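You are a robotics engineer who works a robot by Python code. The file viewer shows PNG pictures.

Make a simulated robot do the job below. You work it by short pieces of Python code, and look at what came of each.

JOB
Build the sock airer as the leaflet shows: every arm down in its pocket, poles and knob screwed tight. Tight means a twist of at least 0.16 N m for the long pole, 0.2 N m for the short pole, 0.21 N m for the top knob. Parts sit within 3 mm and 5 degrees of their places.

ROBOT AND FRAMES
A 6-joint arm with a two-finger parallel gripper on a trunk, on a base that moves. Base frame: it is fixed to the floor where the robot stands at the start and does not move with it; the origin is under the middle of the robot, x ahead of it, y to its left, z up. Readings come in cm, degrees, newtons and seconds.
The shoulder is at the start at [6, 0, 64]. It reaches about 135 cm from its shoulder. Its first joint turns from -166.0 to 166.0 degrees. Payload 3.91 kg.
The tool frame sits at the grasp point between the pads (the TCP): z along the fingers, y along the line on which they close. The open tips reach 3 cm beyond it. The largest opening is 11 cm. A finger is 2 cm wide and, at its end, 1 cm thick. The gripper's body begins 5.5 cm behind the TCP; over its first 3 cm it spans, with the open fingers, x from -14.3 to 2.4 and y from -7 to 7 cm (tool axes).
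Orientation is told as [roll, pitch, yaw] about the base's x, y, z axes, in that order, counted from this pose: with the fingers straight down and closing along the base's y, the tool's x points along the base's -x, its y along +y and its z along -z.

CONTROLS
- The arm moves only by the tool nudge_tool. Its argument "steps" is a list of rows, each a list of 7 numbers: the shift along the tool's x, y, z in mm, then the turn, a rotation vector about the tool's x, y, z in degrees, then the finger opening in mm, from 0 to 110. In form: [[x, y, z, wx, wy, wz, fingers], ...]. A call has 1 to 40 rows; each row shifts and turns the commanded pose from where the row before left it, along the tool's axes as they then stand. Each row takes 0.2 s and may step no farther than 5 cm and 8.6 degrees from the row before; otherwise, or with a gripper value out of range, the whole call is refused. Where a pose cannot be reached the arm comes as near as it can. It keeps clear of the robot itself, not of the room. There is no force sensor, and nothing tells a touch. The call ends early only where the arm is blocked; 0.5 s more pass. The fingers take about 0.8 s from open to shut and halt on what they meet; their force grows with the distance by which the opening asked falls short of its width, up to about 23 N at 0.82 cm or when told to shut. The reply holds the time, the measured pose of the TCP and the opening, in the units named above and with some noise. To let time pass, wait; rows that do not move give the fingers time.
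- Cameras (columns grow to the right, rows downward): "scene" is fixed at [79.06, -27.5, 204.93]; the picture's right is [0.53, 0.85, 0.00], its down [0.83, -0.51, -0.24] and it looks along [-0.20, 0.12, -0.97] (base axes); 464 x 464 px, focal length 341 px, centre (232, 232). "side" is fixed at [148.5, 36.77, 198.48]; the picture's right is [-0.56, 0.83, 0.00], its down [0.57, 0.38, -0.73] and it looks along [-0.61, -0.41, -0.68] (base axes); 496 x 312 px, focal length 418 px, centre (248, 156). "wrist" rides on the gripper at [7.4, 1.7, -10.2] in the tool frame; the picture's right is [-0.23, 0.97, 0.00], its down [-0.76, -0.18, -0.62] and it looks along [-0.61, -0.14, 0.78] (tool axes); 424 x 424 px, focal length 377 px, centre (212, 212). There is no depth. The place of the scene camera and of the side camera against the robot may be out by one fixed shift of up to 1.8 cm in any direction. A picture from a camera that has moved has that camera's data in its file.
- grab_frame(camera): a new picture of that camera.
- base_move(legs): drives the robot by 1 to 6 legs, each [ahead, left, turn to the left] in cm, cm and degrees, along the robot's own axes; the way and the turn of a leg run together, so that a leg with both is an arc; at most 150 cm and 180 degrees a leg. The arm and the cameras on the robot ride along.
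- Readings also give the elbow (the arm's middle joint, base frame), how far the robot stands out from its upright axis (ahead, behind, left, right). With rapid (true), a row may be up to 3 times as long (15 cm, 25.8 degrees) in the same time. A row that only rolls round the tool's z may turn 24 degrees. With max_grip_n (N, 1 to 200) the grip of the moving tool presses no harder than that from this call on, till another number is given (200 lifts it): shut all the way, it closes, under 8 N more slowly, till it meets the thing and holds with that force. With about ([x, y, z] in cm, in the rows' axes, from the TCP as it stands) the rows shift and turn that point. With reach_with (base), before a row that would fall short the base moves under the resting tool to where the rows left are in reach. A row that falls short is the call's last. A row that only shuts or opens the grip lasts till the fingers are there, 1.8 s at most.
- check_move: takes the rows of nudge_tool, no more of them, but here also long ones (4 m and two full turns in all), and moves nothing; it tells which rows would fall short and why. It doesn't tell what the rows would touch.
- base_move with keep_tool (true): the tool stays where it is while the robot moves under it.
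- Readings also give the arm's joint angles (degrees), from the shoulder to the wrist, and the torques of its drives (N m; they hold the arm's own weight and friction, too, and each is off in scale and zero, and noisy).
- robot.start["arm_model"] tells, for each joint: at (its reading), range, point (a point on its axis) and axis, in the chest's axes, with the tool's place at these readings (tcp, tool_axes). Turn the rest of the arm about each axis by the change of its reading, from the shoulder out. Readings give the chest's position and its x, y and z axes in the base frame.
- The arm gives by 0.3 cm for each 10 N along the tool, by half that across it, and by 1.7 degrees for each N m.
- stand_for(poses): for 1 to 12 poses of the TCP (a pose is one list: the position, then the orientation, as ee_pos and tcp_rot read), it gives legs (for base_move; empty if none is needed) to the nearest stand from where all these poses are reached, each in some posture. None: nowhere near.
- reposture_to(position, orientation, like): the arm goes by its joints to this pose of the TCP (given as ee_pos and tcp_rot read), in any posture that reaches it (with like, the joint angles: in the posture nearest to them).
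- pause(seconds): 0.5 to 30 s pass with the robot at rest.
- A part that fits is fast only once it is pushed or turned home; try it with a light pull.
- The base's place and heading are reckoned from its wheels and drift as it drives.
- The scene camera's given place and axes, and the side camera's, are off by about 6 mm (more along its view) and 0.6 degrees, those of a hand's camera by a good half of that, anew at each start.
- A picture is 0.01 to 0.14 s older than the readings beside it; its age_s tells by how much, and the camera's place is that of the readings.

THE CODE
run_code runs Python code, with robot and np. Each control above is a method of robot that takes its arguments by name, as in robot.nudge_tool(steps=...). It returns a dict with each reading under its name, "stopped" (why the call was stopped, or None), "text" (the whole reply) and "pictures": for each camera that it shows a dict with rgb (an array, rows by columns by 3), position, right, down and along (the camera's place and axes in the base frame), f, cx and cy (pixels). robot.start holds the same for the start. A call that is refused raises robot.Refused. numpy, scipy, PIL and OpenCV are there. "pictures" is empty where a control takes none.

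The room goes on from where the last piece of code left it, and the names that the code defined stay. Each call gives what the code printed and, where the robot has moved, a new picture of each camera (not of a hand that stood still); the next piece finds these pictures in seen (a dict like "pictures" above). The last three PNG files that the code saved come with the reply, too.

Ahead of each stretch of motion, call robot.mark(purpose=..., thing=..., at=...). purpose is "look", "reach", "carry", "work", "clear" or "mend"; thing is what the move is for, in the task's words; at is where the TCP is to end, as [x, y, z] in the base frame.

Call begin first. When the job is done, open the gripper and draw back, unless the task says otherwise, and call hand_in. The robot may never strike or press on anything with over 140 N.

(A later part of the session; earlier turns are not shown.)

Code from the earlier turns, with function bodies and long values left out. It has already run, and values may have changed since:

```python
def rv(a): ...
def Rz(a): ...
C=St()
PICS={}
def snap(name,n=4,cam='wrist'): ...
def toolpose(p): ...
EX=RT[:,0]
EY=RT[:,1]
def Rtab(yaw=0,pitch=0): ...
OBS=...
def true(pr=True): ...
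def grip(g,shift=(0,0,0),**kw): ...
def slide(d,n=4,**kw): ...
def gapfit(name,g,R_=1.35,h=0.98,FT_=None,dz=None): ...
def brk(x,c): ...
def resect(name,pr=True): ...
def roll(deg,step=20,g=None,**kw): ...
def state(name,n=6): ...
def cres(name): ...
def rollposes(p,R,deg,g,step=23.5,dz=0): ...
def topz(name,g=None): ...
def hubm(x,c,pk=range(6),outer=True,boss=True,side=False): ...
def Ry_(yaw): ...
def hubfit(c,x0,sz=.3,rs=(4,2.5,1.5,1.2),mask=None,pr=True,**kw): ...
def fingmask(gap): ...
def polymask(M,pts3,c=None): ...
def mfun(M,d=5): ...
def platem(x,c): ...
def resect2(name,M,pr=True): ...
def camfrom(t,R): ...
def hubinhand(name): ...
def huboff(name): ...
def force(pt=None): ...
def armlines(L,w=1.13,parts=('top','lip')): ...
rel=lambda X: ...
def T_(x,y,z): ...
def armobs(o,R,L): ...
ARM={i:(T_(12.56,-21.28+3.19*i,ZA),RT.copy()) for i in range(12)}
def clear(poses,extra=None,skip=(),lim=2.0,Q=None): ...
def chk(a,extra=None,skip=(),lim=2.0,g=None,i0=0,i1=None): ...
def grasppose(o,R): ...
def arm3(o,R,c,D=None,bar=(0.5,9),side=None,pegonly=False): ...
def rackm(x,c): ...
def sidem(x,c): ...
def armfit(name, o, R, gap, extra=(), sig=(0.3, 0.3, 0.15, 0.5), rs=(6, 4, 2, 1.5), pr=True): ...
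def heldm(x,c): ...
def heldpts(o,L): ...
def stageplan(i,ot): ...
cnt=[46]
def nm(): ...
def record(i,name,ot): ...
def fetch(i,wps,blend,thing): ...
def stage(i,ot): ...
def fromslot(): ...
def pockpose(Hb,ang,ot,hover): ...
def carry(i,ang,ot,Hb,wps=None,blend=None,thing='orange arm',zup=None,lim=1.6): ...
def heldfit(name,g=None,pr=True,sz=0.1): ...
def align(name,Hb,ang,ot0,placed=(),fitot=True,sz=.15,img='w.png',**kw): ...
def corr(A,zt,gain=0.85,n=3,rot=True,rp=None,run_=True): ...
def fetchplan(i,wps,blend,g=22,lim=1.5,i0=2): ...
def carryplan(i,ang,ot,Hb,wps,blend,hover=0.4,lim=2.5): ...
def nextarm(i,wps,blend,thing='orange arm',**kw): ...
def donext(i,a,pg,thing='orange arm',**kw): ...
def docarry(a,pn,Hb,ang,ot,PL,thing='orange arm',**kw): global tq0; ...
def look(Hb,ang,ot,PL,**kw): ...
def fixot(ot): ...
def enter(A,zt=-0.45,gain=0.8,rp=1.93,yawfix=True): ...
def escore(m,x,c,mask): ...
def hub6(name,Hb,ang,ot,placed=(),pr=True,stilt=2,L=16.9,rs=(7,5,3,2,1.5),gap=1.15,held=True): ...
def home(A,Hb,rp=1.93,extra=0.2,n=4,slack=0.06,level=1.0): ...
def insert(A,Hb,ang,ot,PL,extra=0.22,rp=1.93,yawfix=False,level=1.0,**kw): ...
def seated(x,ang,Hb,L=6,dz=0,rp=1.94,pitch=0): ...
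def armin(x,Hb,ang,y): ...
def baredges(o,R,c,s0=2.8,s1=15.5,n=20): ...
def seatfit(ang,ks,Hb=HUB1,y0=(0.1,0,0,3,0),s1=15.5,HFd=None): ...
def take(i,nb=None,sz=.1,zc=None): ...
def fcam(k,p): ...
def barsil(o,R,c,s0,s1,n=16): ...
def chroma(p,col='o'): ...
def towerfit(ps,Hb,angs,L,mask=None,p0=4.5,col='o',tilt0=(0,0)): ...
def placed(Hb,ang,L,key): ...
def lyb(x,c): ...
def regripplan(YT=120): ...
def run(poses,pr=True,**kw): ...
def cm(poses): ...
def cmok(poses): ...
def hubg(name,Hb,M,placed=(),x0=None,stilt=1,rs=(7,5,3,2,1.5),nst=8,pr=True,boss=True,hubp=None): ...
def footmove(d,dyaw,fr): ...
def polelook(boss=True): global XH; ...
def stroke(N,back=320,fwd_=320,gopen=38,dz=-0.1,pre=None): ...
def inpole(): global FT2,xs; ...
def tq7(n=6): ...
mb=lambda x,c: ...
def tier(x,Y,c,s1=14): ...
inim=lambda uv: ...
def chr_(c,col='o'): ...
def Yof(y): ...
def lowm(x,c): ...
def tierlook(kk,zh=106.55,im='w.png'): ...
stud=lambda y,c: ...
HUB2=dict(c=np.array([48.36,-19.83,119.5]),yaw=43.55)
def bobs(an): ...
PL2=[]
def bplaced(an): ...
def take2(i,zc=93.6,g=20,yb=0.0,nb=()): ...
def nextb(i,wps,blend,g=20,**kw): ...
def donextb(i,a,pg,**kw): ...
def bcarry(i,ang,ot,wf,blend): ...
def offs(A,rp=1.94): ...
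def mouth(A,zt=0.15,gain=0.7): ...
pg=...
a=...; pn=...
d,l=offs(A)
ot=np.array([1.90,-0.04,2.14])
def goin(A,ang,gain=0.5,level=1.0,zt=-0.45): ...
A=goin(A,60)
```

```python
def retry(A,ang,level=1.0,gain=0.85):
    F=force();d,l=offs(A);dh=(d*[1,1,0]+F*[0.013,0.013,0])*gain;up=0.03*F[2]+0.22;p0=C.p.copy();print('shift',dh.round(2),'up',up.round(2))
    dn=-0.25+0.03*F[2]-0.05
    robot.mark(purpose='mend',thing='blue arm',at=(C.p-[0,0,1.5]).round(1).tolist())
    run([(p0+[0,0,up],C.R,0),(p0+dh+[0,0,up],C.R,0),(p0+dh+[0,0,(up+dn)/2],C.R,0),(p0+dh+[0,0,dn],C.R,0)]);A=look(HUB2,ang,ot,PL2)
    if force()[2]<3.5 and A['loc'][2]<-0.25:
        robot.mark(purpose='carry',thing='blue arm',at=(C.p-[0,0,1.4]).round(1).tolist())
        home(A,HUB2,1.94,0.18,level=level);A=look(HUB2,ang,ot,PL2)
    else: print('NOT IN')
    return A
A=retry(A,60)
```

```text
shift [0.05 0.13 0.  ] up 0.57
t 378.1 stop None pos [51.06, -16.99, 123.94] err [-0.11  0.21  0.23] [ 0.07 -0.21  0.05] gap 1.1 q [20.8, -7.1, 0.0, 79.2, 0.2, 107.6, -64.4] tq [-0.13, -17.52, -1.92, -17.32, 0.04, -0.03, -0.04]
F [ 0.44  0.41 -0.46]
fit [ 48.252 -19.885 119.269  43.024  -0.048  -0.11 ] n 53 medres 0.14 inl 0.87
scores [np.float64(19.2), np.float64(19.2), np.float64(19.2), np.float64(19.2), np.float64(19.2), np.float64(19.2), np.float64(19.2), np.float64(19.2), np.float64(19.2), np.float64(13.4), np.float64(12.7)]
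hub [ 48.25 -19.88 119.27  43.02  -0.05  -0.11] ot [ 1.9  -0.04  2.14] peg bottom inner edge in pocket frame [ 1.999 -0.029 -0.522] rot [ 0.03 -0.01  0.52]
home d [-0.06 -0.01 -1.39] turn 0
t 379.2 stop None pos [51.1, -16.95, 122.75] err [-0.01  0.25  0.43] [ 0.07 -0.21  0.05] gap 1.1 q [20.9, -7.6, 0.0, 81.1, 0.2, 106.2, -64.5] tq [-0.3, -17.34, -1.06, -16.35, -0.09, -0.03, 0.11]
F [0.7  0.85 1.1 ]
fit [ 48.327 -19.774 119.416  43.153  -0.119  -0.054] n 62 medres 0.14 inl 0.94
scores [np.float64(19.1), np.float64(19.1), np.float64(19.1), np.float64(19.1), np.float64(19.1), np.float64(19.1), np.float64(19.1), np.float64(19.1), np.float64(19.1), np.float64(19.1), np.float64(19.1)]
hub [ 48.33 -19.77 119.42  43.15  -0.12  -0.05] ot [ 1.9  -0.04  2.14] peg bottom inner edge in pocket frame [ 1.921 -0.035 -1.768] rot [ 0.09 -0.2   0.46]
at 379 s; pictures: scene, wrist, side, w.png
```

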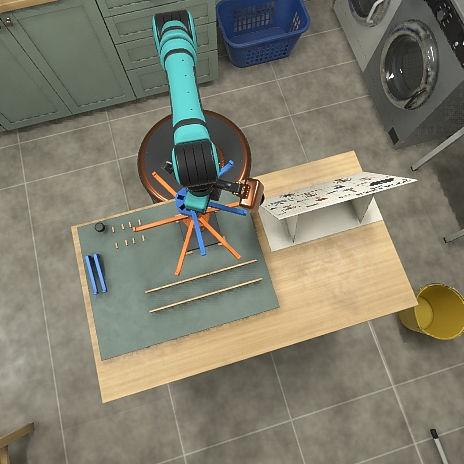

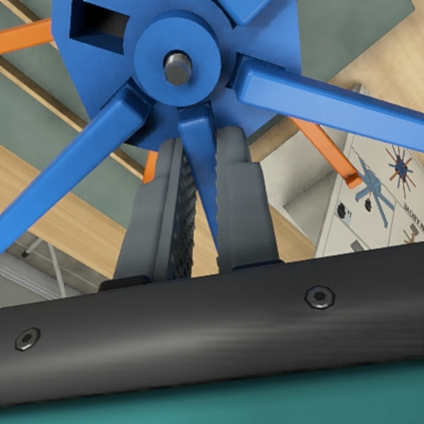

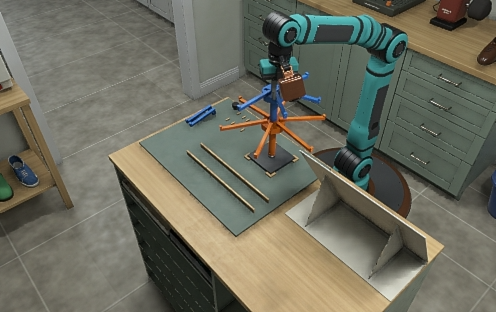

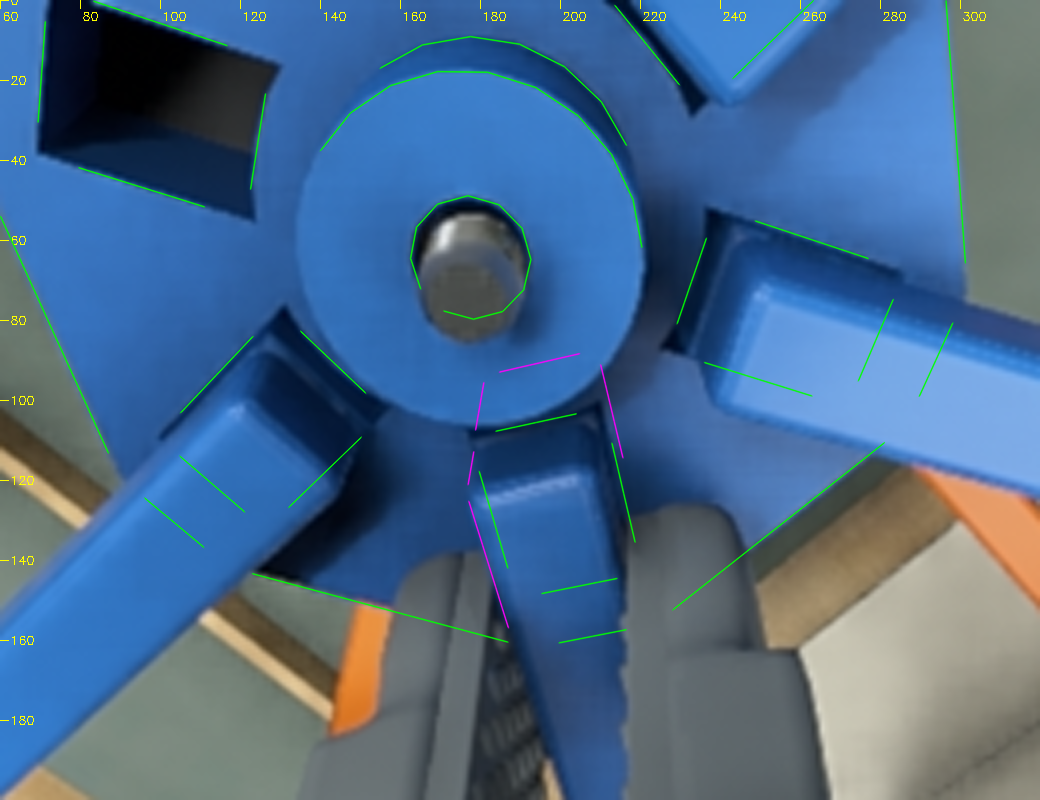

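```python
slide([0,0,-0.15],1);print(force());bplaced(60)
k7=[kk for kk in PICS if kk[0]=='w' and kk[1:].isdigit() and int(kk[1:])>135 and 94<PICS[kk]['cmd'][0][2]<97][-1]
for i in(7,8,10):
    o_,x_,m_,c_=armfit(k7,*ARM[i],2.05,[],sig=(.3,.3,.02,.7),rs=(9,6,4,2,1.5));print(i,rel(ARM[i][0]+x_[:3]),x_.round(2))
    if i!=7: ARM[i]=(ARM[i][0]+x_[:3],Rz(x_[3])@ARM[i][1]);OBS['a%d'%i]=armobs(*ARM[i],13.4)
a,pg=nextb(8,[(C.p+[0,0,4.5],C.R,22),(T_(3.0,-12,126),Rtab(28,2),22),(T_(2.0,-33.5,115),Rtab(3,8),22)],[2.2,7,7,2.5],lim=3)
pg_,Rg_=grasppose(*ARM[8]);clear([(pg_+[0,0,0.2],Rg_,20)],lim=1)
```

```text
t 379.6 stop None pos [51.11, -16.93, 122.72] err [-0.    0.27  0.55] [-0.   -0.14  0.05] gap 1.1 q [20.9, -7.6, 0.0, 81.1, 0.1, 106.2, -64.4] tq [0.28, -14.39, -1.44, -14.51, 0.11, 0.18, -0.06]
[ 0.94 -0.01  5.34]
fit [ 0.021 -0.039  0.001  0.394] n 31 medres 0.12 inl 0.97
7 [ -0.74 -33.07  91.91] [ 0.02 -0.04  0.    0.39]
fit [ 0.163 -0.124  0.011  0.693] n 26 medres 0.2 inl 0.96
8 [ -0.73 -36.16  91.92] [ 0.16 -0.12  0.01  0.69]
fit [ 0.107 -0.139  0.007 -0.065] n 34 medres 0.17 inl 1.0
10 [ -0.92 -38.92  91.91] [ 0.11 -0.14  0.01 -0.06]
sim 17 ok True min [ 20.9  -6.9   0.   72.1  -6.   85.4 -64.5] max [ 56.1   8.2   0.   93.3  -0.  111.1 -41.2] end [ 56.1   8.2   0.   93.3  -6.   85.4 -41.2] maxstep 4.400000000000006
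clear {('fing', 'bpole'): (2.04, 0), ('fing', 'bhub'): (2.83, 0), ('fing', 'b0'): (2.89, 0), ('fing', 'b60'): (2.82, 0), ('fing', 'a10'): (0.86, 14), ('fing', 'a8'): (0.94, 14)}
[[2.12, 3.29, 123.53], [2.14, 2.97, 125.88], [2.31, 0.02, 126.53], [2.54, -3.97, 126.35], [2.75, -7.96, 126.09], [2.84, -11.94, 125.29], [2.8, -15.93, 123.89], [2.63, -19.92, 121.95], [2.45, -23.9, 119.91], [2.26, -27.88, 117.86], [2.1, -31.18, 115.32], [1.98, -33.43, 112.02], [1.9, -34.64, 107.95], [1.83, -35.36, 103.53], [1.77, -35.99, 99.48], [1.76, -36.12, 96.77], [1.76, -36.12, 95.4]]
clear {('fing', 'a10'): (0.11, 0), ('fing', 'a8'): (0.43, 0)}
at 380 s; pictures: scene, wrist, side
```

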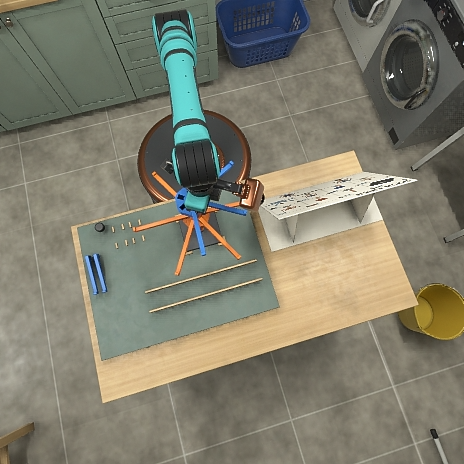

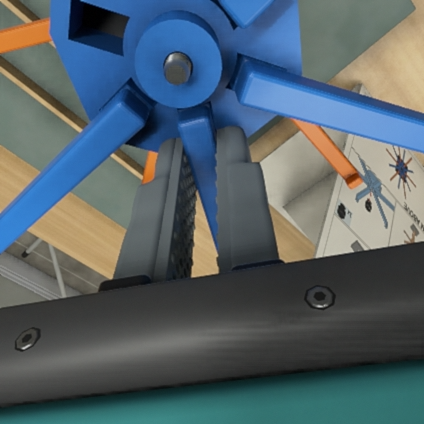

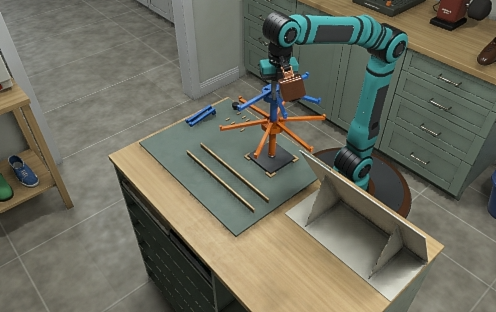

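```python
robot.mark(purpose='clear',thing='blue arm',at=(C.p+[0,0,4]).round(1).tolist())
grip(22)
robot.mark(purpose='reach',thing='blue arm',at=pg.round(1).tolist())
a=a[:-2]+[(p+EY*0.1,R,19) for p,R,g in a[-2:]]
run(a)
def hov(i):
    true(False);k=nm();snap(k,6)
    o_,x_,m_,c_=armfit(k,*ARM[i],1.95,[],sig=(.3,.3,.03,.7),rs=(9,6,4,2,1.5));print('in tool',o_.round(2),'yaw',x_[3].round(2));return o_,c_
o_,c_=hov(8)
if abs(o_[1]+0.1)>0.12:
    dh=c_['R']@[0,(o_[1]+0.1)*0.65,0];slide(dh+C.R[:,2]*0.5,2);o_,c_=hov(8)
```

```text
t 380.1 stop None pos [51.22, -17.09, 122.63] err [0.11 0.11 0.46] [-0.14  0.    0.05] gap 2.18 q [20.9, -7.6, 0.0, 81.2, 0.0, 106.3, -64.5] tq [1.16, -15.34, -0.95, -14.48, -0.03, 0.02, 0.13]
t 384.1 stop None pos [40.55, -54.96, 95.84] err [0.02 0.11 0.44] [0.27 0.07 0.14] gap 1.89 q [56.1, 7.8, 0.0, 93.2, -5.9, 86.0, -41.4] tq [0.16, -33.25, -0.55, -19.42, -0.13, 0.05, 0.01]
fit [-0.114 -0.012 -0.003  0.312] n 31 medres 0.12 inl 1.0
in tool [ 2.03 -0.05  4.24] yaw 0.31
at 384 s; pictures: scene, wrist, side
```

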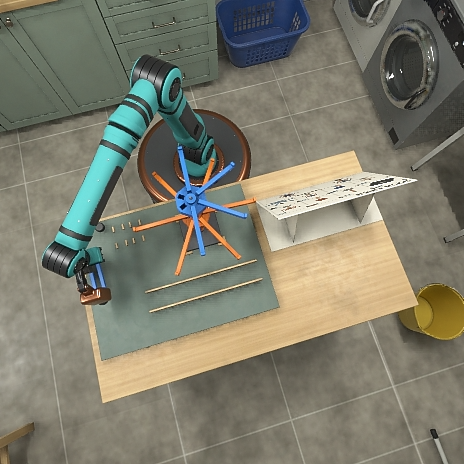

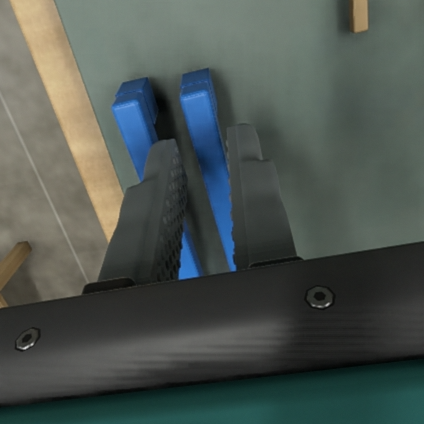

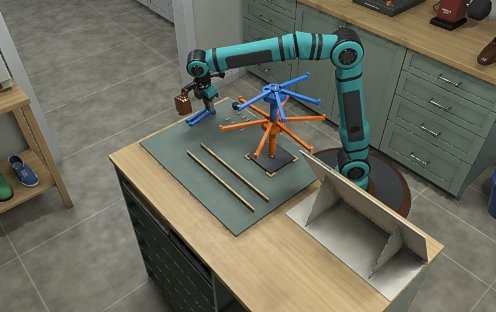

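```python
ot=take2(8,zc=93.7,g=19,yb=-0.08);print(ot,C.t)
a,pn=bcarry(8,-60,ot,lambda pn,Rn:[(C.p+[0,0,7]+EX*0.3,C.R,0),(T_(2,-32,117),Rtab(-14,5),0),(T_(2.2,-12,127.0),Rtab(-44),0),(pn+[0,0,2.0]-EY*0.3,Rn@rv([0,0,-3]),0)],[3,7,6,2])
```

```text
fit [-0.114 -0.011 -0.003  0.298] n 31 medres 0.11 inl 0.97
in tool [ 2.03 -0.05  4.24] yaw 0.3
t 385.6 stop None pos [40.19, -54.94, 93.98] err [ 0.07 -0.01  0.29] [0.27 0.07 0.14] gap 1.09 q [56.4, 7.6, 0.0, 95.3, -5.9, 84.0, -41.4] tq [0.26, -33.66, -2.16, -18.68, -0.02, 0.02, 0.04]
fit [ 1.835 -0.034  2.207  0.    -0.   ] n 32 medres 0.16 inl 0.81
[ 1.83543384 -0.034138    2.2067554 ] [ 40.06517143 -55.0006306   93.90725476]
sim 15 ok True min [ 28.6  -5.5   0.   71.2  -6.   84.9 -41.5] max [ 56.2   7.9   0.   94.1  -0.  111.1  47.9] end [ 28.6  -5.5   0.   76.8  -0.  108.7  47.9] maxstep 11.5
clear {('held', 'a10'): (1.91, 0), ('held', 'bhub'): (0.27, 13), ('fing', 'bhub'): (1.89, 13), ('fing', 'b0'): (1.57, 13), ('held', 'bpole'): (1.61, 13), ('held', 'b0'): (0.95, 13), ('fing', 'bpole'): (2.43, 13), ('held', 'b180'): (2.82, 13), ('held', 'b60'): (2.82, 13)}
15 [[1.39, -36.0, 94.98], [1.5, -36.0, 97.56], [1.64, -35.72, 101.4], [1.75, -34.73, 105.85], [1.85, -33.64, 110.29], [1.94, -32.05, 114.32], [2.01, -29.48, 117.57], [2.06, -25.92, 120.04], [2.1, -21.84, 122.08], [2.14, -17.75, 124.12], [2.17, -13.63, 126.02], [2.11, -9.28, 126.9], [1.99, -5.42, 126.9], [1.93, -3.48, 126.13], [1.93, -3.27, 124.88]]
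at 386 s; pictures: scene, wrist, side, w.png
```

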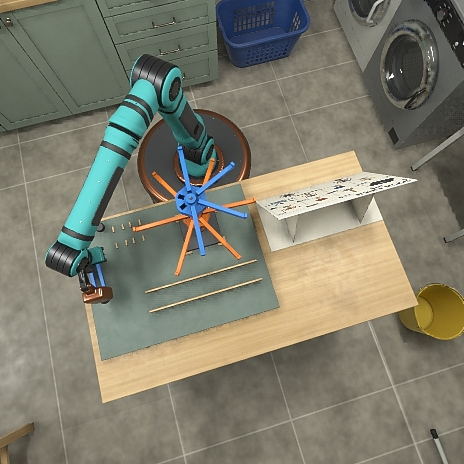

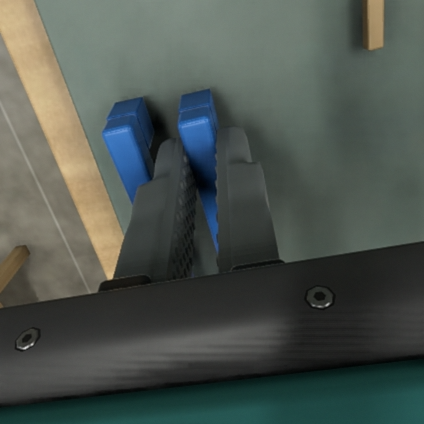

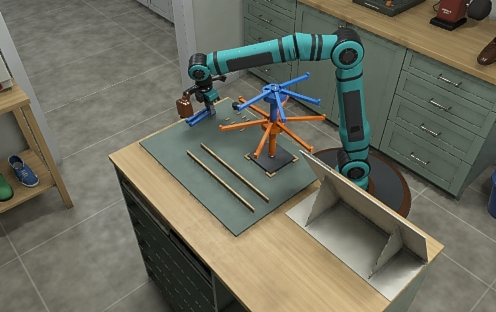

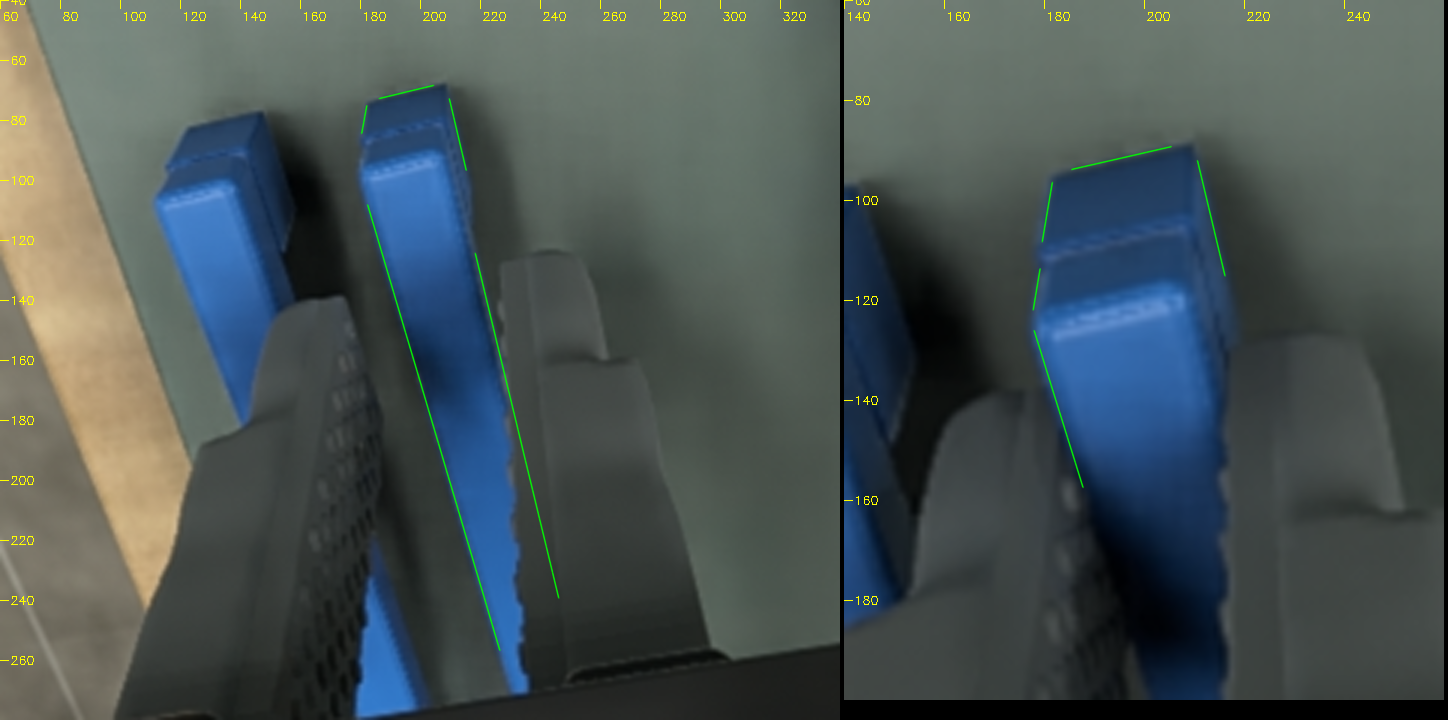

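```python
ot=np.array([1.84,-0.03,2.2])
A=docarry(a,pn,HUB2,-60,ot,PL2,thing='blue arm')
d,l=offs(A);print(l)
if abs(l[0])>0.06 or abs(l[1])>0.045:
    mouth(A,0.1,0.7);A=look(HUB2,-60,ot,PL2);print(offs(A))
```

```text
t 389.3 stop None pos [49.22, -23.54, 125.08] err [ 0.   -0.05  0.2 ] [0.05 0.22 0.15] gap 1.09 q [28.5, -5.6, 0.0, 76.4, -0.1, 109.2, 47.8] tq [0.11, -19.24, -1.0, -16.8, -0.17, -0.17, 0.17]
true [ 49.32 -23.57 125.11] true-cmd [ 0.1  -0.08  0.24] [-0.03  0.18 -0.01]
fit [ 48.252 -19.836 119.496  41.867  -2.286   1.226] n 64 medres 0.09 inl 0.92
scores [np.float64(19.4), np.float64(19.4), np.float64(19.4), np.float64(19.4), np.float64(19.4), np.float64(19.4), np.float64(19.4), np.float64(19.4), np.float64(19.4), np.float64(9.9), np.float64(9.3)]
hub [ 48.25 -19.84 119.5   41.87  -2.29   1.23] ot [ 1.84 -0.03  2.2 ] peg bottom inner edge in pocket frame [2.053 0.161 0.452] rot [1.52 1.97 1.68]
[-0.09767436 -0.19727654 -0.00236759]
off [-0.098 -0.197 -0.002] h 0.42
t 390.2 stop None pos [48.9, -23.39, 124.85] err [-0.17  0.06  0.3 ] [-0.02  0.1   0.15] gap 1.09 q [28.6, -6.1, 0.0, 77.3, -0.1, 108.7, 47.7] tq [0.55, -18.57, -1.66, -17.67, -0.03, -0.15, 0.1]
F [-0.35 -0.37 -1.01]
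fit [ 48.248 -19.87  119.446  42.081  -2.599   1.341] n 61 medres 0.09 inl 0.98
scores [np.float64(19.1), np.float64(19.1), np.float64(19.1), np.float64(19.1), np.float64(19.1), np.float64(19.1), np.float64(19.1), np.float64(19.1), np.float64(19.1), np.float64(19.1), np.float64(7.8)]
hub [ 48.25 -19.87 119.45  42.08  -2.6    1.34] ot [ 1.84 -0.03  2.2 ] peg bottom inner edge in pocket frame [ 1.812 -0.107  0.085] rot [1.68 2.23 1.66]
(array([ 0.1072179 , -0.110728  , -0.05156782]), array([ 0.13066648,  0.08170882, -0.00251143]))
at 390 s; pictures: scene, wrist, side, w.png
```

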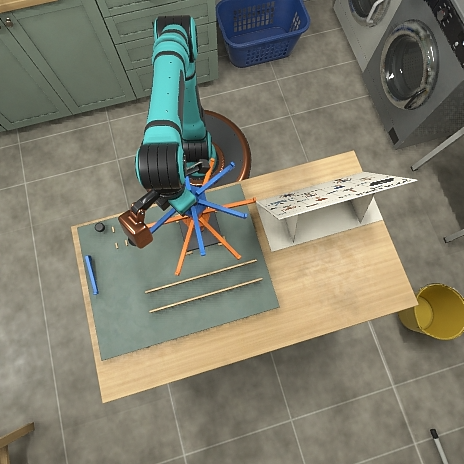

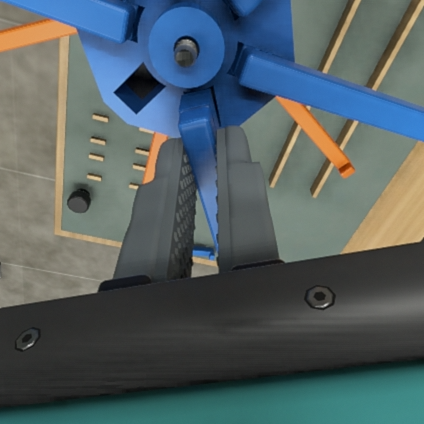

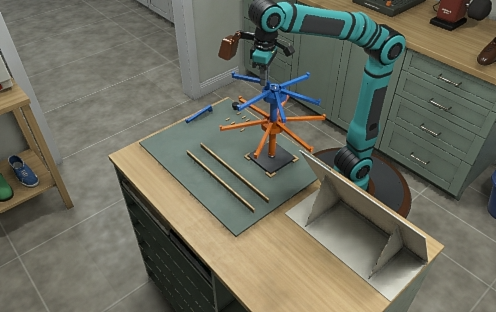

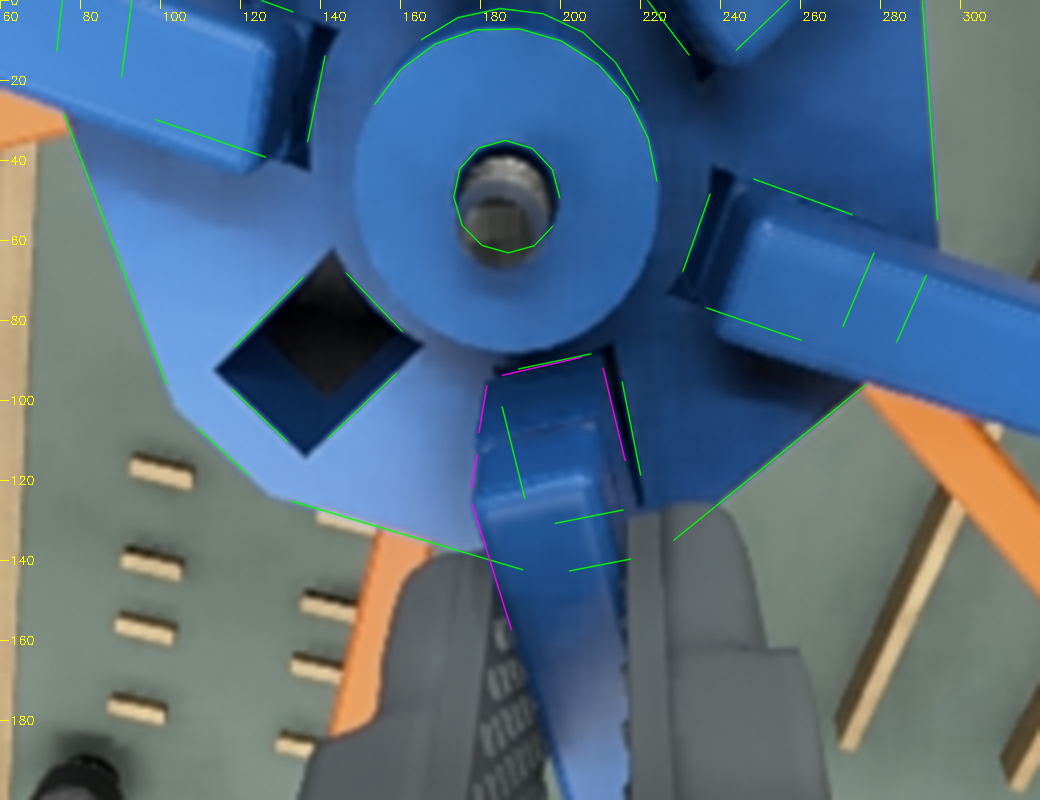

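```python
A=goin(A,-60,gain=0.65,zt=-0.4)
```

```text
off [ 0.131  0.082 -0.003]
t 391.1 stop None pos [49.03, -23.49, 124.36] err [-0.11  0.04  0.26] [-0.02  0.1   0.15] gap 1.09 q [28.6, -6.2, 0.0, 77.9, -0.1, 108.2, 47.6] tq [0.1, -18.4, -1.4, -17.14, -0.09, -0.1, 0.12]
F [-0.07 -0.34 -0.08]
fit [ 48.311 -19.749 119.467  42.09   -2.605   1.204] n 60 medres 0.09 inl 0.92
scores [np.float64(18.7), np.float64(18.7), np.float64(18.7), np.float64(18.7), np.float64(18.7), np.float64(18.7), np.float64(18.7), np.float64(18.7), np.float64(18.7), np.float64(18.7), np.float64(18.7)]
hub [ 48.31 -19.75 119.47  42.09  -2.61   1.2 ] ot [ 1.84 -0.03  2.2 ] peg bottom inner edge in pocket frame [ 1.915 -0.028 -0.343] rot [1.66 2.27 1.69]
home d [ 0.08 -0.07 -1.64] turn 0
t 392.2 stop None pos [49.38, -23.58, 122.87] err [0.16 0.01 0.41] [-0.05  0.19  0.15] gap 1.09 q [28.5, -6.5, 0.0, 79.9, -0.1, 106.6, 47.7] tq [0.36, -17.81, -0.98, -17.14, 0.0, -0.04, -0.04]
F [-0.11 -0.68  0.22]
fit [ 48.268 -19.951 119.485  44.963  -0.42    0.08 ] n 62 medres 0.11 inl 0.89
scores [np.float64(18.8), np.float64(18.8), np.float64(18.8), np.float64(18.8), np.float64(18.8), np.float64(18.8), np.float64(18.8), np.float64(18.8), np.float64(14.7), np.float64(8.0), np.float64(7.9)]
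hub [ 48.27 -19.95 119.49  44.96  -0.42   0.08] ot [ 1.84 -0.03  2.2 ] peg bottom inner edge in pocket frame [ 1.905  0.04  -1.762] rot [ 0.05  0.47 -1.27]
at 392 s; pictures: scene, wrist, side, w.png
```

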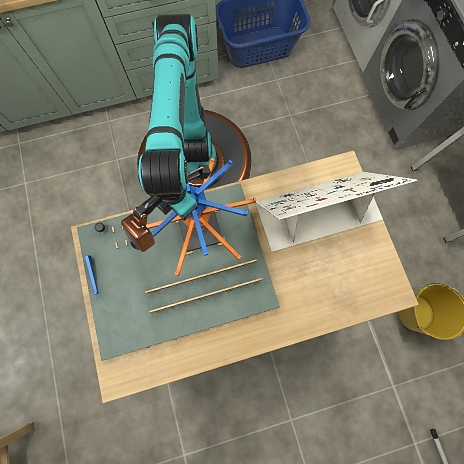

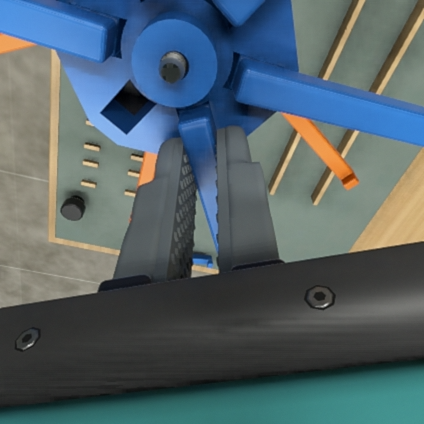

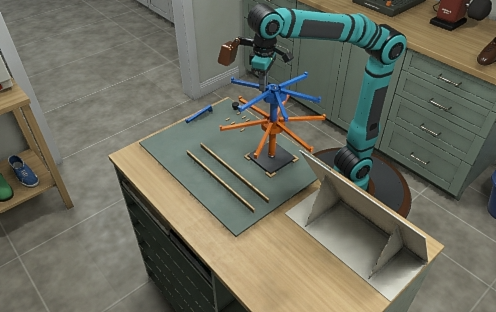

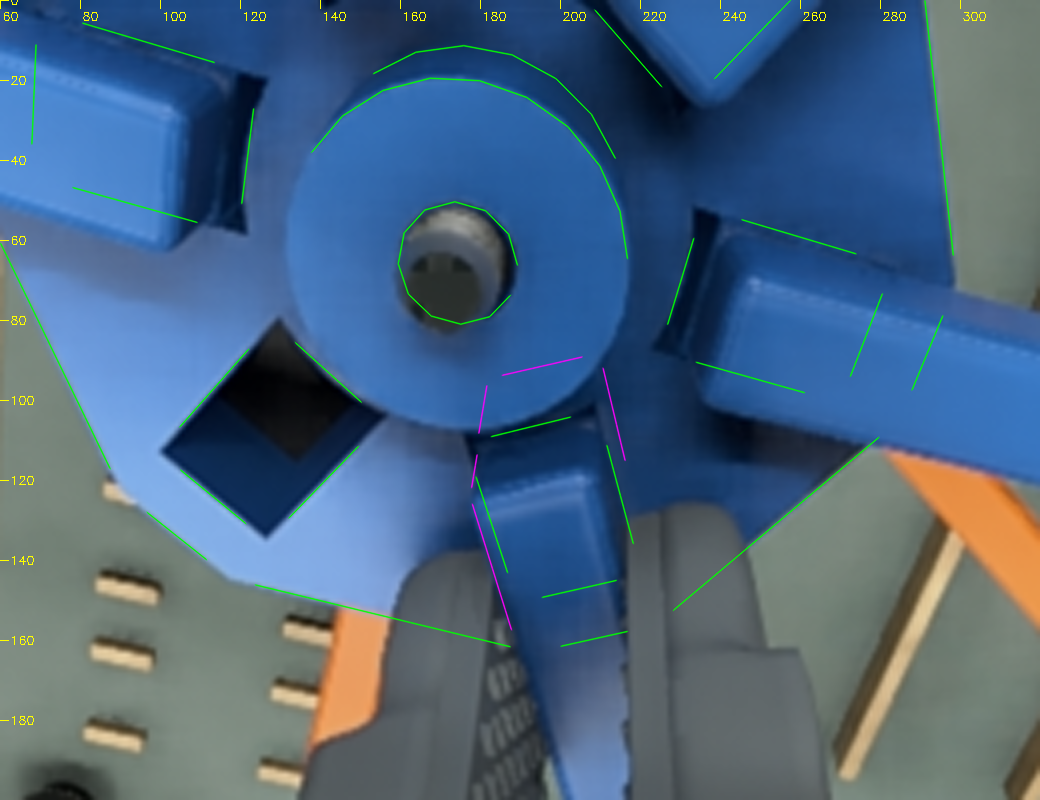

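```python
slide([-0.04,0,-0.2],1);F=force();print(F);bplaced(-60)
a,pg=nextb(10,[(C.p+[0,0,4.6],C.R,22),(T_(1.8,-17,126),Rtab(-32,2),22),(T_(1.8,-36,115),Rtab(-3,8),22)],[2.2,7,7,2.5],lim=3)
assert F[2]>2
ot=donextb(10,a,pg,zc=93.7);print(ot,C.t)
a,pn=bcarry(10,-120,ot,lambda pn,Rn:[(C.p+[0,0,7]+EX*0.3,C.R,0),(T_(1,-34.5,117),Rtab(-30,5),0),(T_(-1.2,-15,127.2),Rtab(-90),0),(pn+[0,0,2.2]-EY*0.3,Rn@rv([0,0,-3]),0)],[3,7,6,2])
```

```text
t 392.8 stop None pos [49.19, -23.52, 122.7] err [0.01 0.07 0.44] [-0.02  0.1   0.15] gap 1.09 q [28.6, -6.6, 0.0, 80.0, -0.1, 106.4, 47.7] tq [0.4, -17.06, -1.14, -13.98, -0.03, 0.23, 0.08]
[ 1.08 -1.16  5.53]
sim 17 ok True min [ 28.7  -6.    0.   70.6  -5.8  85.7 -42.2] max [ 58.1   9.9   0.   91.2   0.3 111.7  47.8] end [ 58.1   9.9   0.   91.2  -5.8  85.7 -42. ] maxstep 11.5
clear {('fing', 'a10'): (0.93, 14)}
[[1.92, -3.38, 123.56], [1.92, -3.6, 125.9], [1.9, -6.06, 126.69], [1.86, -9.61, 126.47], [1.83, -13.16, 126.15], [1.81, -16.76, 125.31], [1.8, -20.42, 123.88], [1.8, -24.12, 121.88], [1.8, -27.83, 119.73], [1.8, -31.46, 117.52], [1.78, -34.33, 114.78], [1.75, -36.3, 111.4], [1.69, -37.38, 107.4], [1.63, -38.15, 103.17], [1.58, -38.81, 99.31], [1.57, -38.94, 96.71], [1.57, -38.94, 95.41]]
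t 393.5 stop None pos [49.21, -23.56, 122.66] err [0.03 0.03 0.4 ] [0.07 0.12 0.15] gap 2.19 q [28.6, -6.7, 0.0, 80.3, -0.1, 106.4, 47.7] tq [-0.12, -16.11, -1.27, -16.73, -0.06, -0.04, 0.0]
t 397.7 stop None pos [39.81, -57.74, 95.76] err [0.23 0.09 0.35] [ 0.11 -0.29  0.04] gap 2.01 q [58.1, 9.4, 0.0, 91.2, -5.5, 86.0, -42.1] tq [0.03, -35.57, -1.77, -18.58, 0.09, 0.12, 0.03]
fit [-0.21  -0.011 -0.008  0.654] n 33 medres 0.11 inl 0.97
in tool [ 2.12 -0.11  4.16] yaw 0.65
t 399.2 stop None pos [39.23, -57.85, 93.94] err [ 0.14 -0.08  0.25] [ 0.21 -0.31  0.13] gap 1.12 q [58.4, 9.5, 0.0, 92.8, -5.5, 84.3, -42.4] tq [0.94, -34.93, -1.57, -18.92, 0.01, 0.04, 0.13]
fit [ 1.951 -0.1    2.562  0.    -0.   ] n 33 medres 0.2 inl 0.76
[ 1.95145878 -0.09955491  2.56161152] [ 39.34992309 -57.77727238  93.87535407]
sim 20 ok True min [ 29.8  -8.8   0.   71.9  -5.8  85.1 -42.4] max [ 58.4   9.7   0.   91.9   0.5 111.7 106.7] end [ 29.8  -8.8   0.   79.5  -0.  109.3 106.7] maxstep 11.200000000000003
clear {('held', 'table'): (2.9, 0), ('held', 'bhub'): (0.27, 18), ('held', 'bpole'): (1.61, 18), ('held', 'b180'): (0.95, 18), ('held', 'b-60'): (0.95, 18), ('fing', 'bpole'): (2.61, 18), ('fing', 'bhub'): (2.21, 18), ('fing', 'b180'): (1.95, 18), ('fing', 'b-60'): (1.91, 18), ('held', 'b120'): (2.82, 18), ('held', 'b0'): (2.82, 18)}
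20 [[1.14, -39.01, 94.92], [1.24, -39.01, 97.38], [1.34, -38.76, 101.04], [1.28, -37.75, 105.25], [1.18, -36.59, 109.45], [1.06, -35.29, 113.35], [0.89, -33.58, 116.38], [0.65, -31.44, 118.51], [0.37, -28.96, 119.9], [0.09, -26.44, 121.22], [-0.19, -23.92, 122.53], [-0.48, -21.4, 123.85], [-0.76, -18.88, 125.17], [-1.03, -16.28, 126.33], [-1.27, -13.48, 127.04], [-1.46, -10.46, 127.29], [-1.64, -7.34, 127.36], [-1.79, -4.7, 127.41], [-1.85, -3.52, 126.45], [-1.85, -3.35, 125.23]]
at 399 s; pictures: scene, wrist, side, w.png
```

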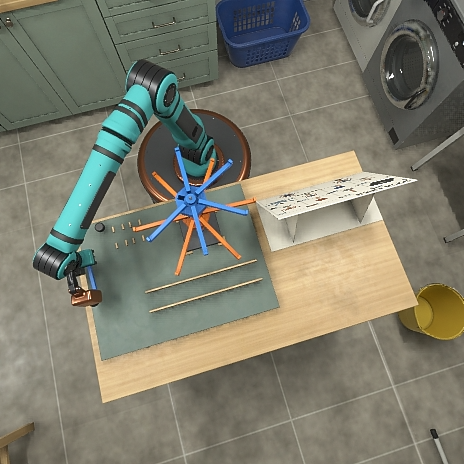

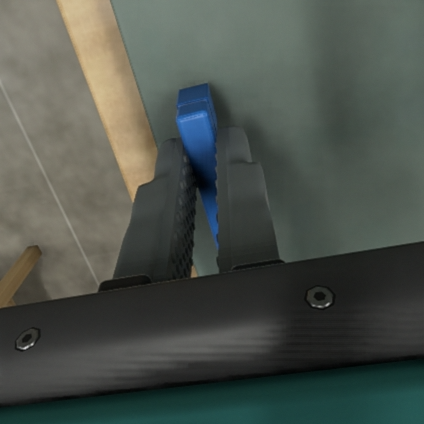

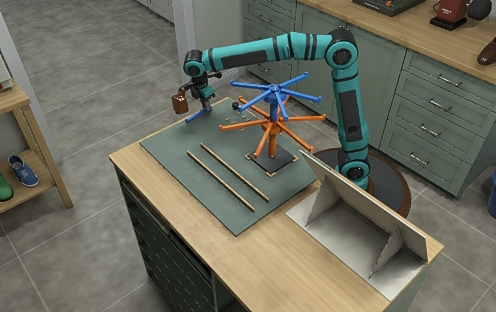

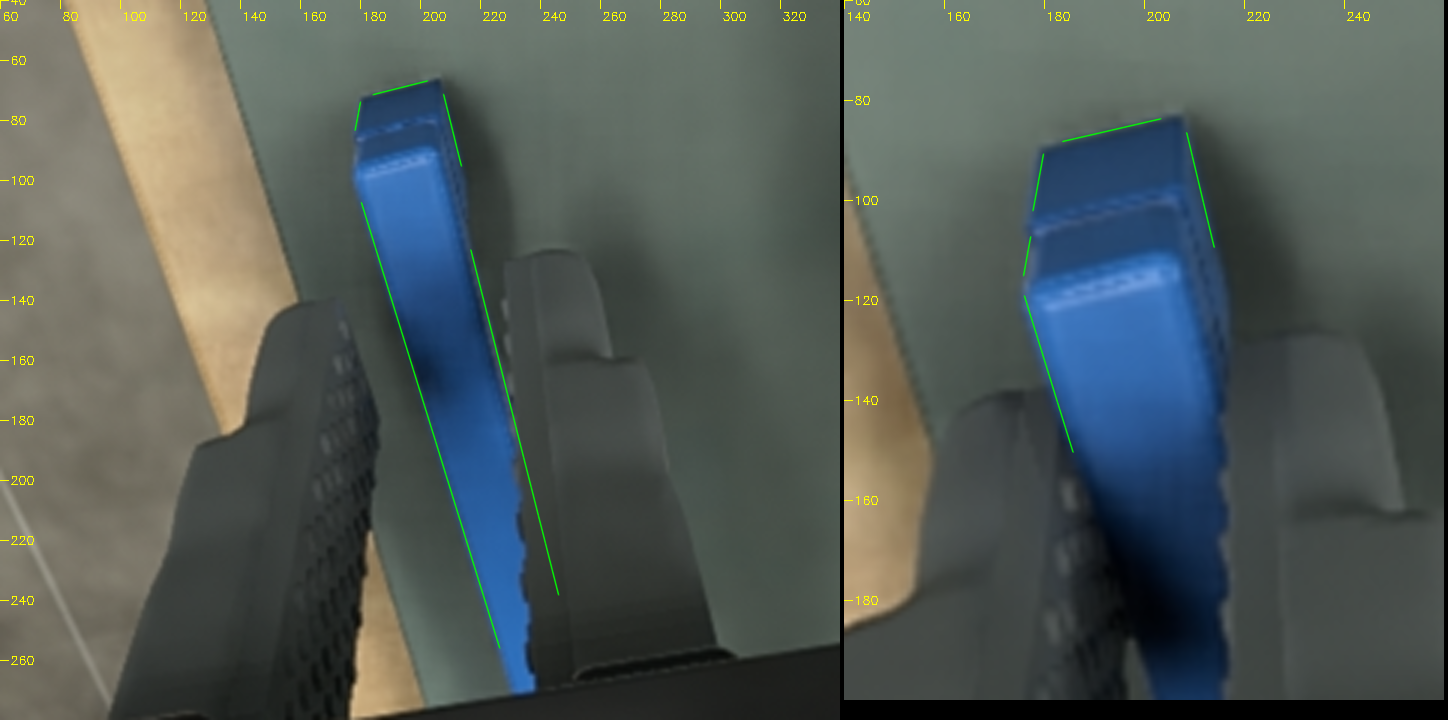

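```python
ot=heldfit('w%d'%cnt[0],[2.05,0,2.27],sz=.005)[0][:3]
a,pn=bcarry(10,-120,ot,lambda pn,Rn:[(C.p+[0,0,7]+EX*0.3,C.R,0),(T_(1,-34.5,117),Rtab(-30,5),0),(T_(-1.2,-15,127.2),Rtab(-90),0),(pn+[0,0,2.2]-EY*0.3,Rn@rv([0,0,-3]),0)],[3,7,6,2])
A=docarry(a,pn,HUB2,-120,ot,PL2,thing='blue arm')
d,l=offs(A);print(l)
if abs(l[0])>0.06 or abs(l[1])>0.045:
    mouth(A,0.1,0.5);A=look(HUB2,-120,ot,PL2);print(offs(A))
```

```text
fit [ 2.053 -0.071  2.27   0.    -0.   ] n 32 medres 0.34 inl 0.69
sim 20 ok True min [ 29.9  -9.    0.   71.9  -5.8  85.1 -42.4] max [ 58.4   9.7   0.   91.9   0.5 111.4 106.6] end [ 29.9  -9.    0.   80.   -0.  109.  106.6] maxstep 11.100000000000009
clear {('held', 'bhub'): (0.27, 18), ('held', 'bpole'): (1.61, 18), ('held', 'b180'): (0.95, 18), ('held', 'b-60'): (0.95, 18), ('fing', 'b180'): (1.78, 18), ('fing', 'b-60'): (1.74, 18), ('fing', 'bpole'): (2.65, 18), ('fing', 'bhub'): (2.1, 18), ('held', 'b120'): (2.82, 18), ('held', 'b0'): (2.82, 18)}
20 [[1.14, -39.01, 94.92], [1.24, -39.01, 97.38], [1.34, -38.76, 101.04], [1.28, -37.75, 105.25], [1.18, -36.59, 109.45], [1.06, -35.29, 113.35], [0.89, -33.58, 116.38], [0.65, -31.44, 118.51], [0.37, -28.96, 119.9], [0.09, -26.44, 121.22], [-0.19, -23.92, 122.53], [-0.48, -21.4, 123.85], [-0.76, -18.88, 125.17], [-1.04, -16.29, 126.32], [-1.28, -13.49, 126.99], [-1.49, -10.48, 127.18], [-1.69, -7.39, 127.16], [-1.86, -4.77, 127.15], [-1.93, -3.59, 126.16], [-1.93, -3.42, 124.94]]
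t 403.8 stop None pos [45.29, -22.62, 125.17] err [-0.16  0.01  0.23] [-0.14  0.    0.25] gap 1.11 q [30.0, -9.3, 0.0, 79.8, -0.1, 109.3, 106.2] tq [-0.3, -14.04, -0.8, -17.02, -0.28, 0.2, 0.07]
true [ 45.28 -22.51 125.22] true-cmd [-0.17  0.12  0.28] [ 0.02 -0.09  0.22]
fit [ 48.211 -19.689 119.493  44.712   0.074  -0.111] n 34 medres 0.11 inl 0.94
scores [np.float64(19.4), np.float64(19.4), np.float64(19.4), np.float64(19.4), np.float64(19.4), np.float64(19.4), np.float64(19.4), np.float64(19.3), np.float64(18.6), np.float64(15.7), np.float64(11.6)]
hub [ 48.21 -19.69 119.49  44.71   0.07  -0.11] ot [ 2.05 -0.07  2.27] peg bottom inner edge in pocket frame [ 2.007 -0.086  0.563] rot [ 0.03 -0.06 -0.95]
[-0.06831148  0.09908144 -0.00020103]
off [-0.068  0.099 -0.   ] h 0.56
t 404.8 stop None pos [45.41, -22.66, 124.72] err [-0.1  -0.02  0.24] [-0.07  0.07  0.35] gap 1.11 q [29.9, -9.4, 0.0, 80.4, -0.1, 108.8, 106.2] tq [-0.31, -14.72, -0.82, -17.12, -0.15, 0.25, 0.03]
F [-0.02 -0.61 -0.4 ]
fit [ 48.046 -19.889 119.631  44.453   0.411   0.041] n 30 medres 0.16 inl 0.9
scores [np.float64(18.9), np.float64(18.9), np.float64(18.9), np.float64(18.9), np.float64(18.9), np.float64(16.2), np.float64(16.2), np.float64(14.1), np.float64(9.3), np.float64(6.9), np.float64(6.3)]
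hub [ 48.05 -19.89 119.63  44.45   0.41   0.04] ot [ 2.05 -0.07  2.27] peg bottom inner edge in pocket frame [ 1.965 -0.003  0.1  ] rot [ 0.36 -0.3  -0.65]
(array([ 0.02635259,  0.00954107, -0.10448378]), array([-0.02549289,  0.0116448 , -0.00004952]))
at 405 s; pictures: scene, wrist, side, w.png
```

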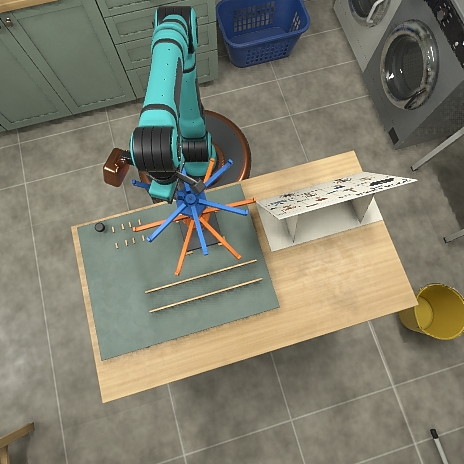

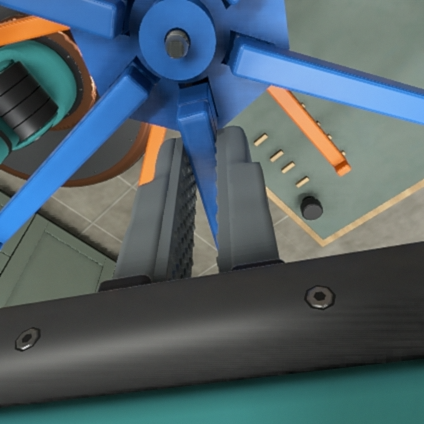

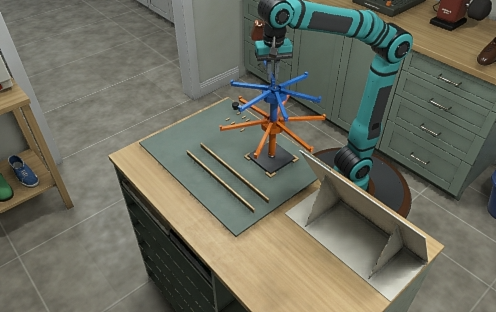

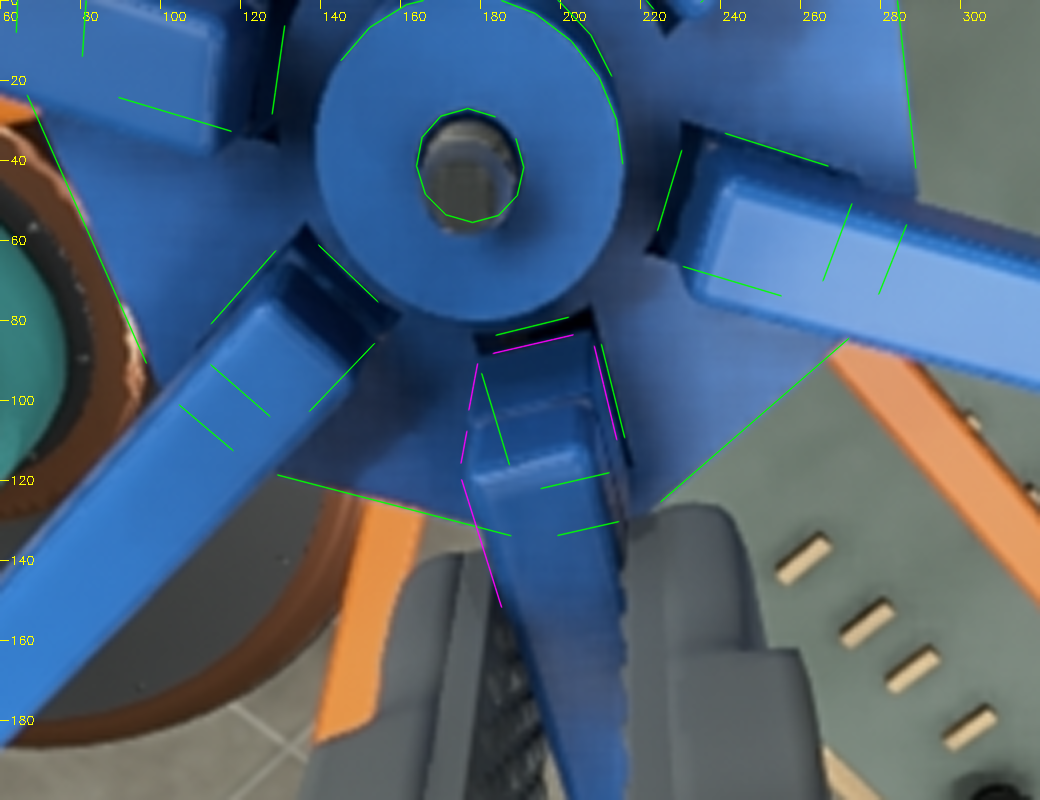

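```python
ot[1]=-0.04;A=align('w%d'%cnt[0],HUB2,-120,ot,PL2,fitot=False,stilt=2)
A=goin(A,-120,gain=0.7,zt=-0.4)
```

```text
fit [ 48.046 -19.889 119.631  44.455   0.41    0.035] n 30 medres 0.16 inl 0.9
scores [np.float64(19.0), np.float64(18.9), np.float64(18.9), np.float64(16.2), np.float64(16.2), np.float64(15.8), np.float64(14.7), np.float64(14.1), np.float64(9.3), np.float64(6.9), np.float64(6.4)]
hub [ 48.05 -19.89 119.63  44.45   0.41   0.04] ot [ 2.05 -0.04  2.27] peg bottom inner edge in pocket frame [1.966 0.027 0.101] rot [ 0.36 -0.3  -0.65]
off [-0.026 -0.019 -0.   ]
t 405.9 stop None pos [45.55, -22.51, 124.16] err [0.03 0.11 0.19] [-0.14  0.    0.35] gap 1.11 q [29.8, -9.5, 0.0, 81.1, -0.1, 108.3, 106.3] tq [0.57, -14.67, -2.28, -17.34, -0.13, 0.04, 0.08]
F [-0.7  -0.13 -0.91]
fit [ 48.233 -19.743 119.526  45.286  -0.056   0.211] n 32 medres 0.12 inl 0.97
scores [np.float64(18.6), np.float64(18.6), np.float64(18.6), np.float64(18.6), np.float64(18.6), np.float64(18.6), np.float64(18.6), np.float64(18.6), np.float64(14.0), np.float64(12.4), np.float64(10.2)]
hub [ 48.23 -19.74 119.53  45.29  -0.06   0.21] ot [ 2.05 -0.04  2.27] peg bottom inner edge in pocket frame [ 1.882  0.065 -0.4  ] rot [ 0.22  0.23 -1.44]
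home d [-0.15  0.08 -1.52] turn 0
t 407.4 stop None pos [45.1, -22.49, 122.82] err [-0.27  0.05  0.36] [-0.21 -0.07  0.25] gap 1.11 q [29.9, -10.4, 0.0, 83.5, -0.1, 106.6, 106.3] tq [0.65, -13.22, -0.98, -15.72, -0.02, 0.29, -0.04]
F [-0.16 -0.96  2.44]
fit [ 48.007 -19.75  119.54   42.977   0.476  -0.665] n 38 medres 0.11 inl 1.0
scores [np.float64(19.0), np.float64(19.0), np.float64(19.0), np.float64(19.0), np.float64(10.7), np.float64(10.5), np.float64(9.3), np.float64(8.7), np.float64(7.5), np.float64(7.3), np.float64(6.4)]
hub [ 48.01 -19.75 119.54  42.98   0.48  -0.67] ot [ 2.05 -0.04  2.27] peg bottom inner edge in pocket frame [ 1.999 -0.021 -1.768] rot [ 0.11 -0.71  0.79]
at 407 s; pictures: scene, wrist, side, w.png
```

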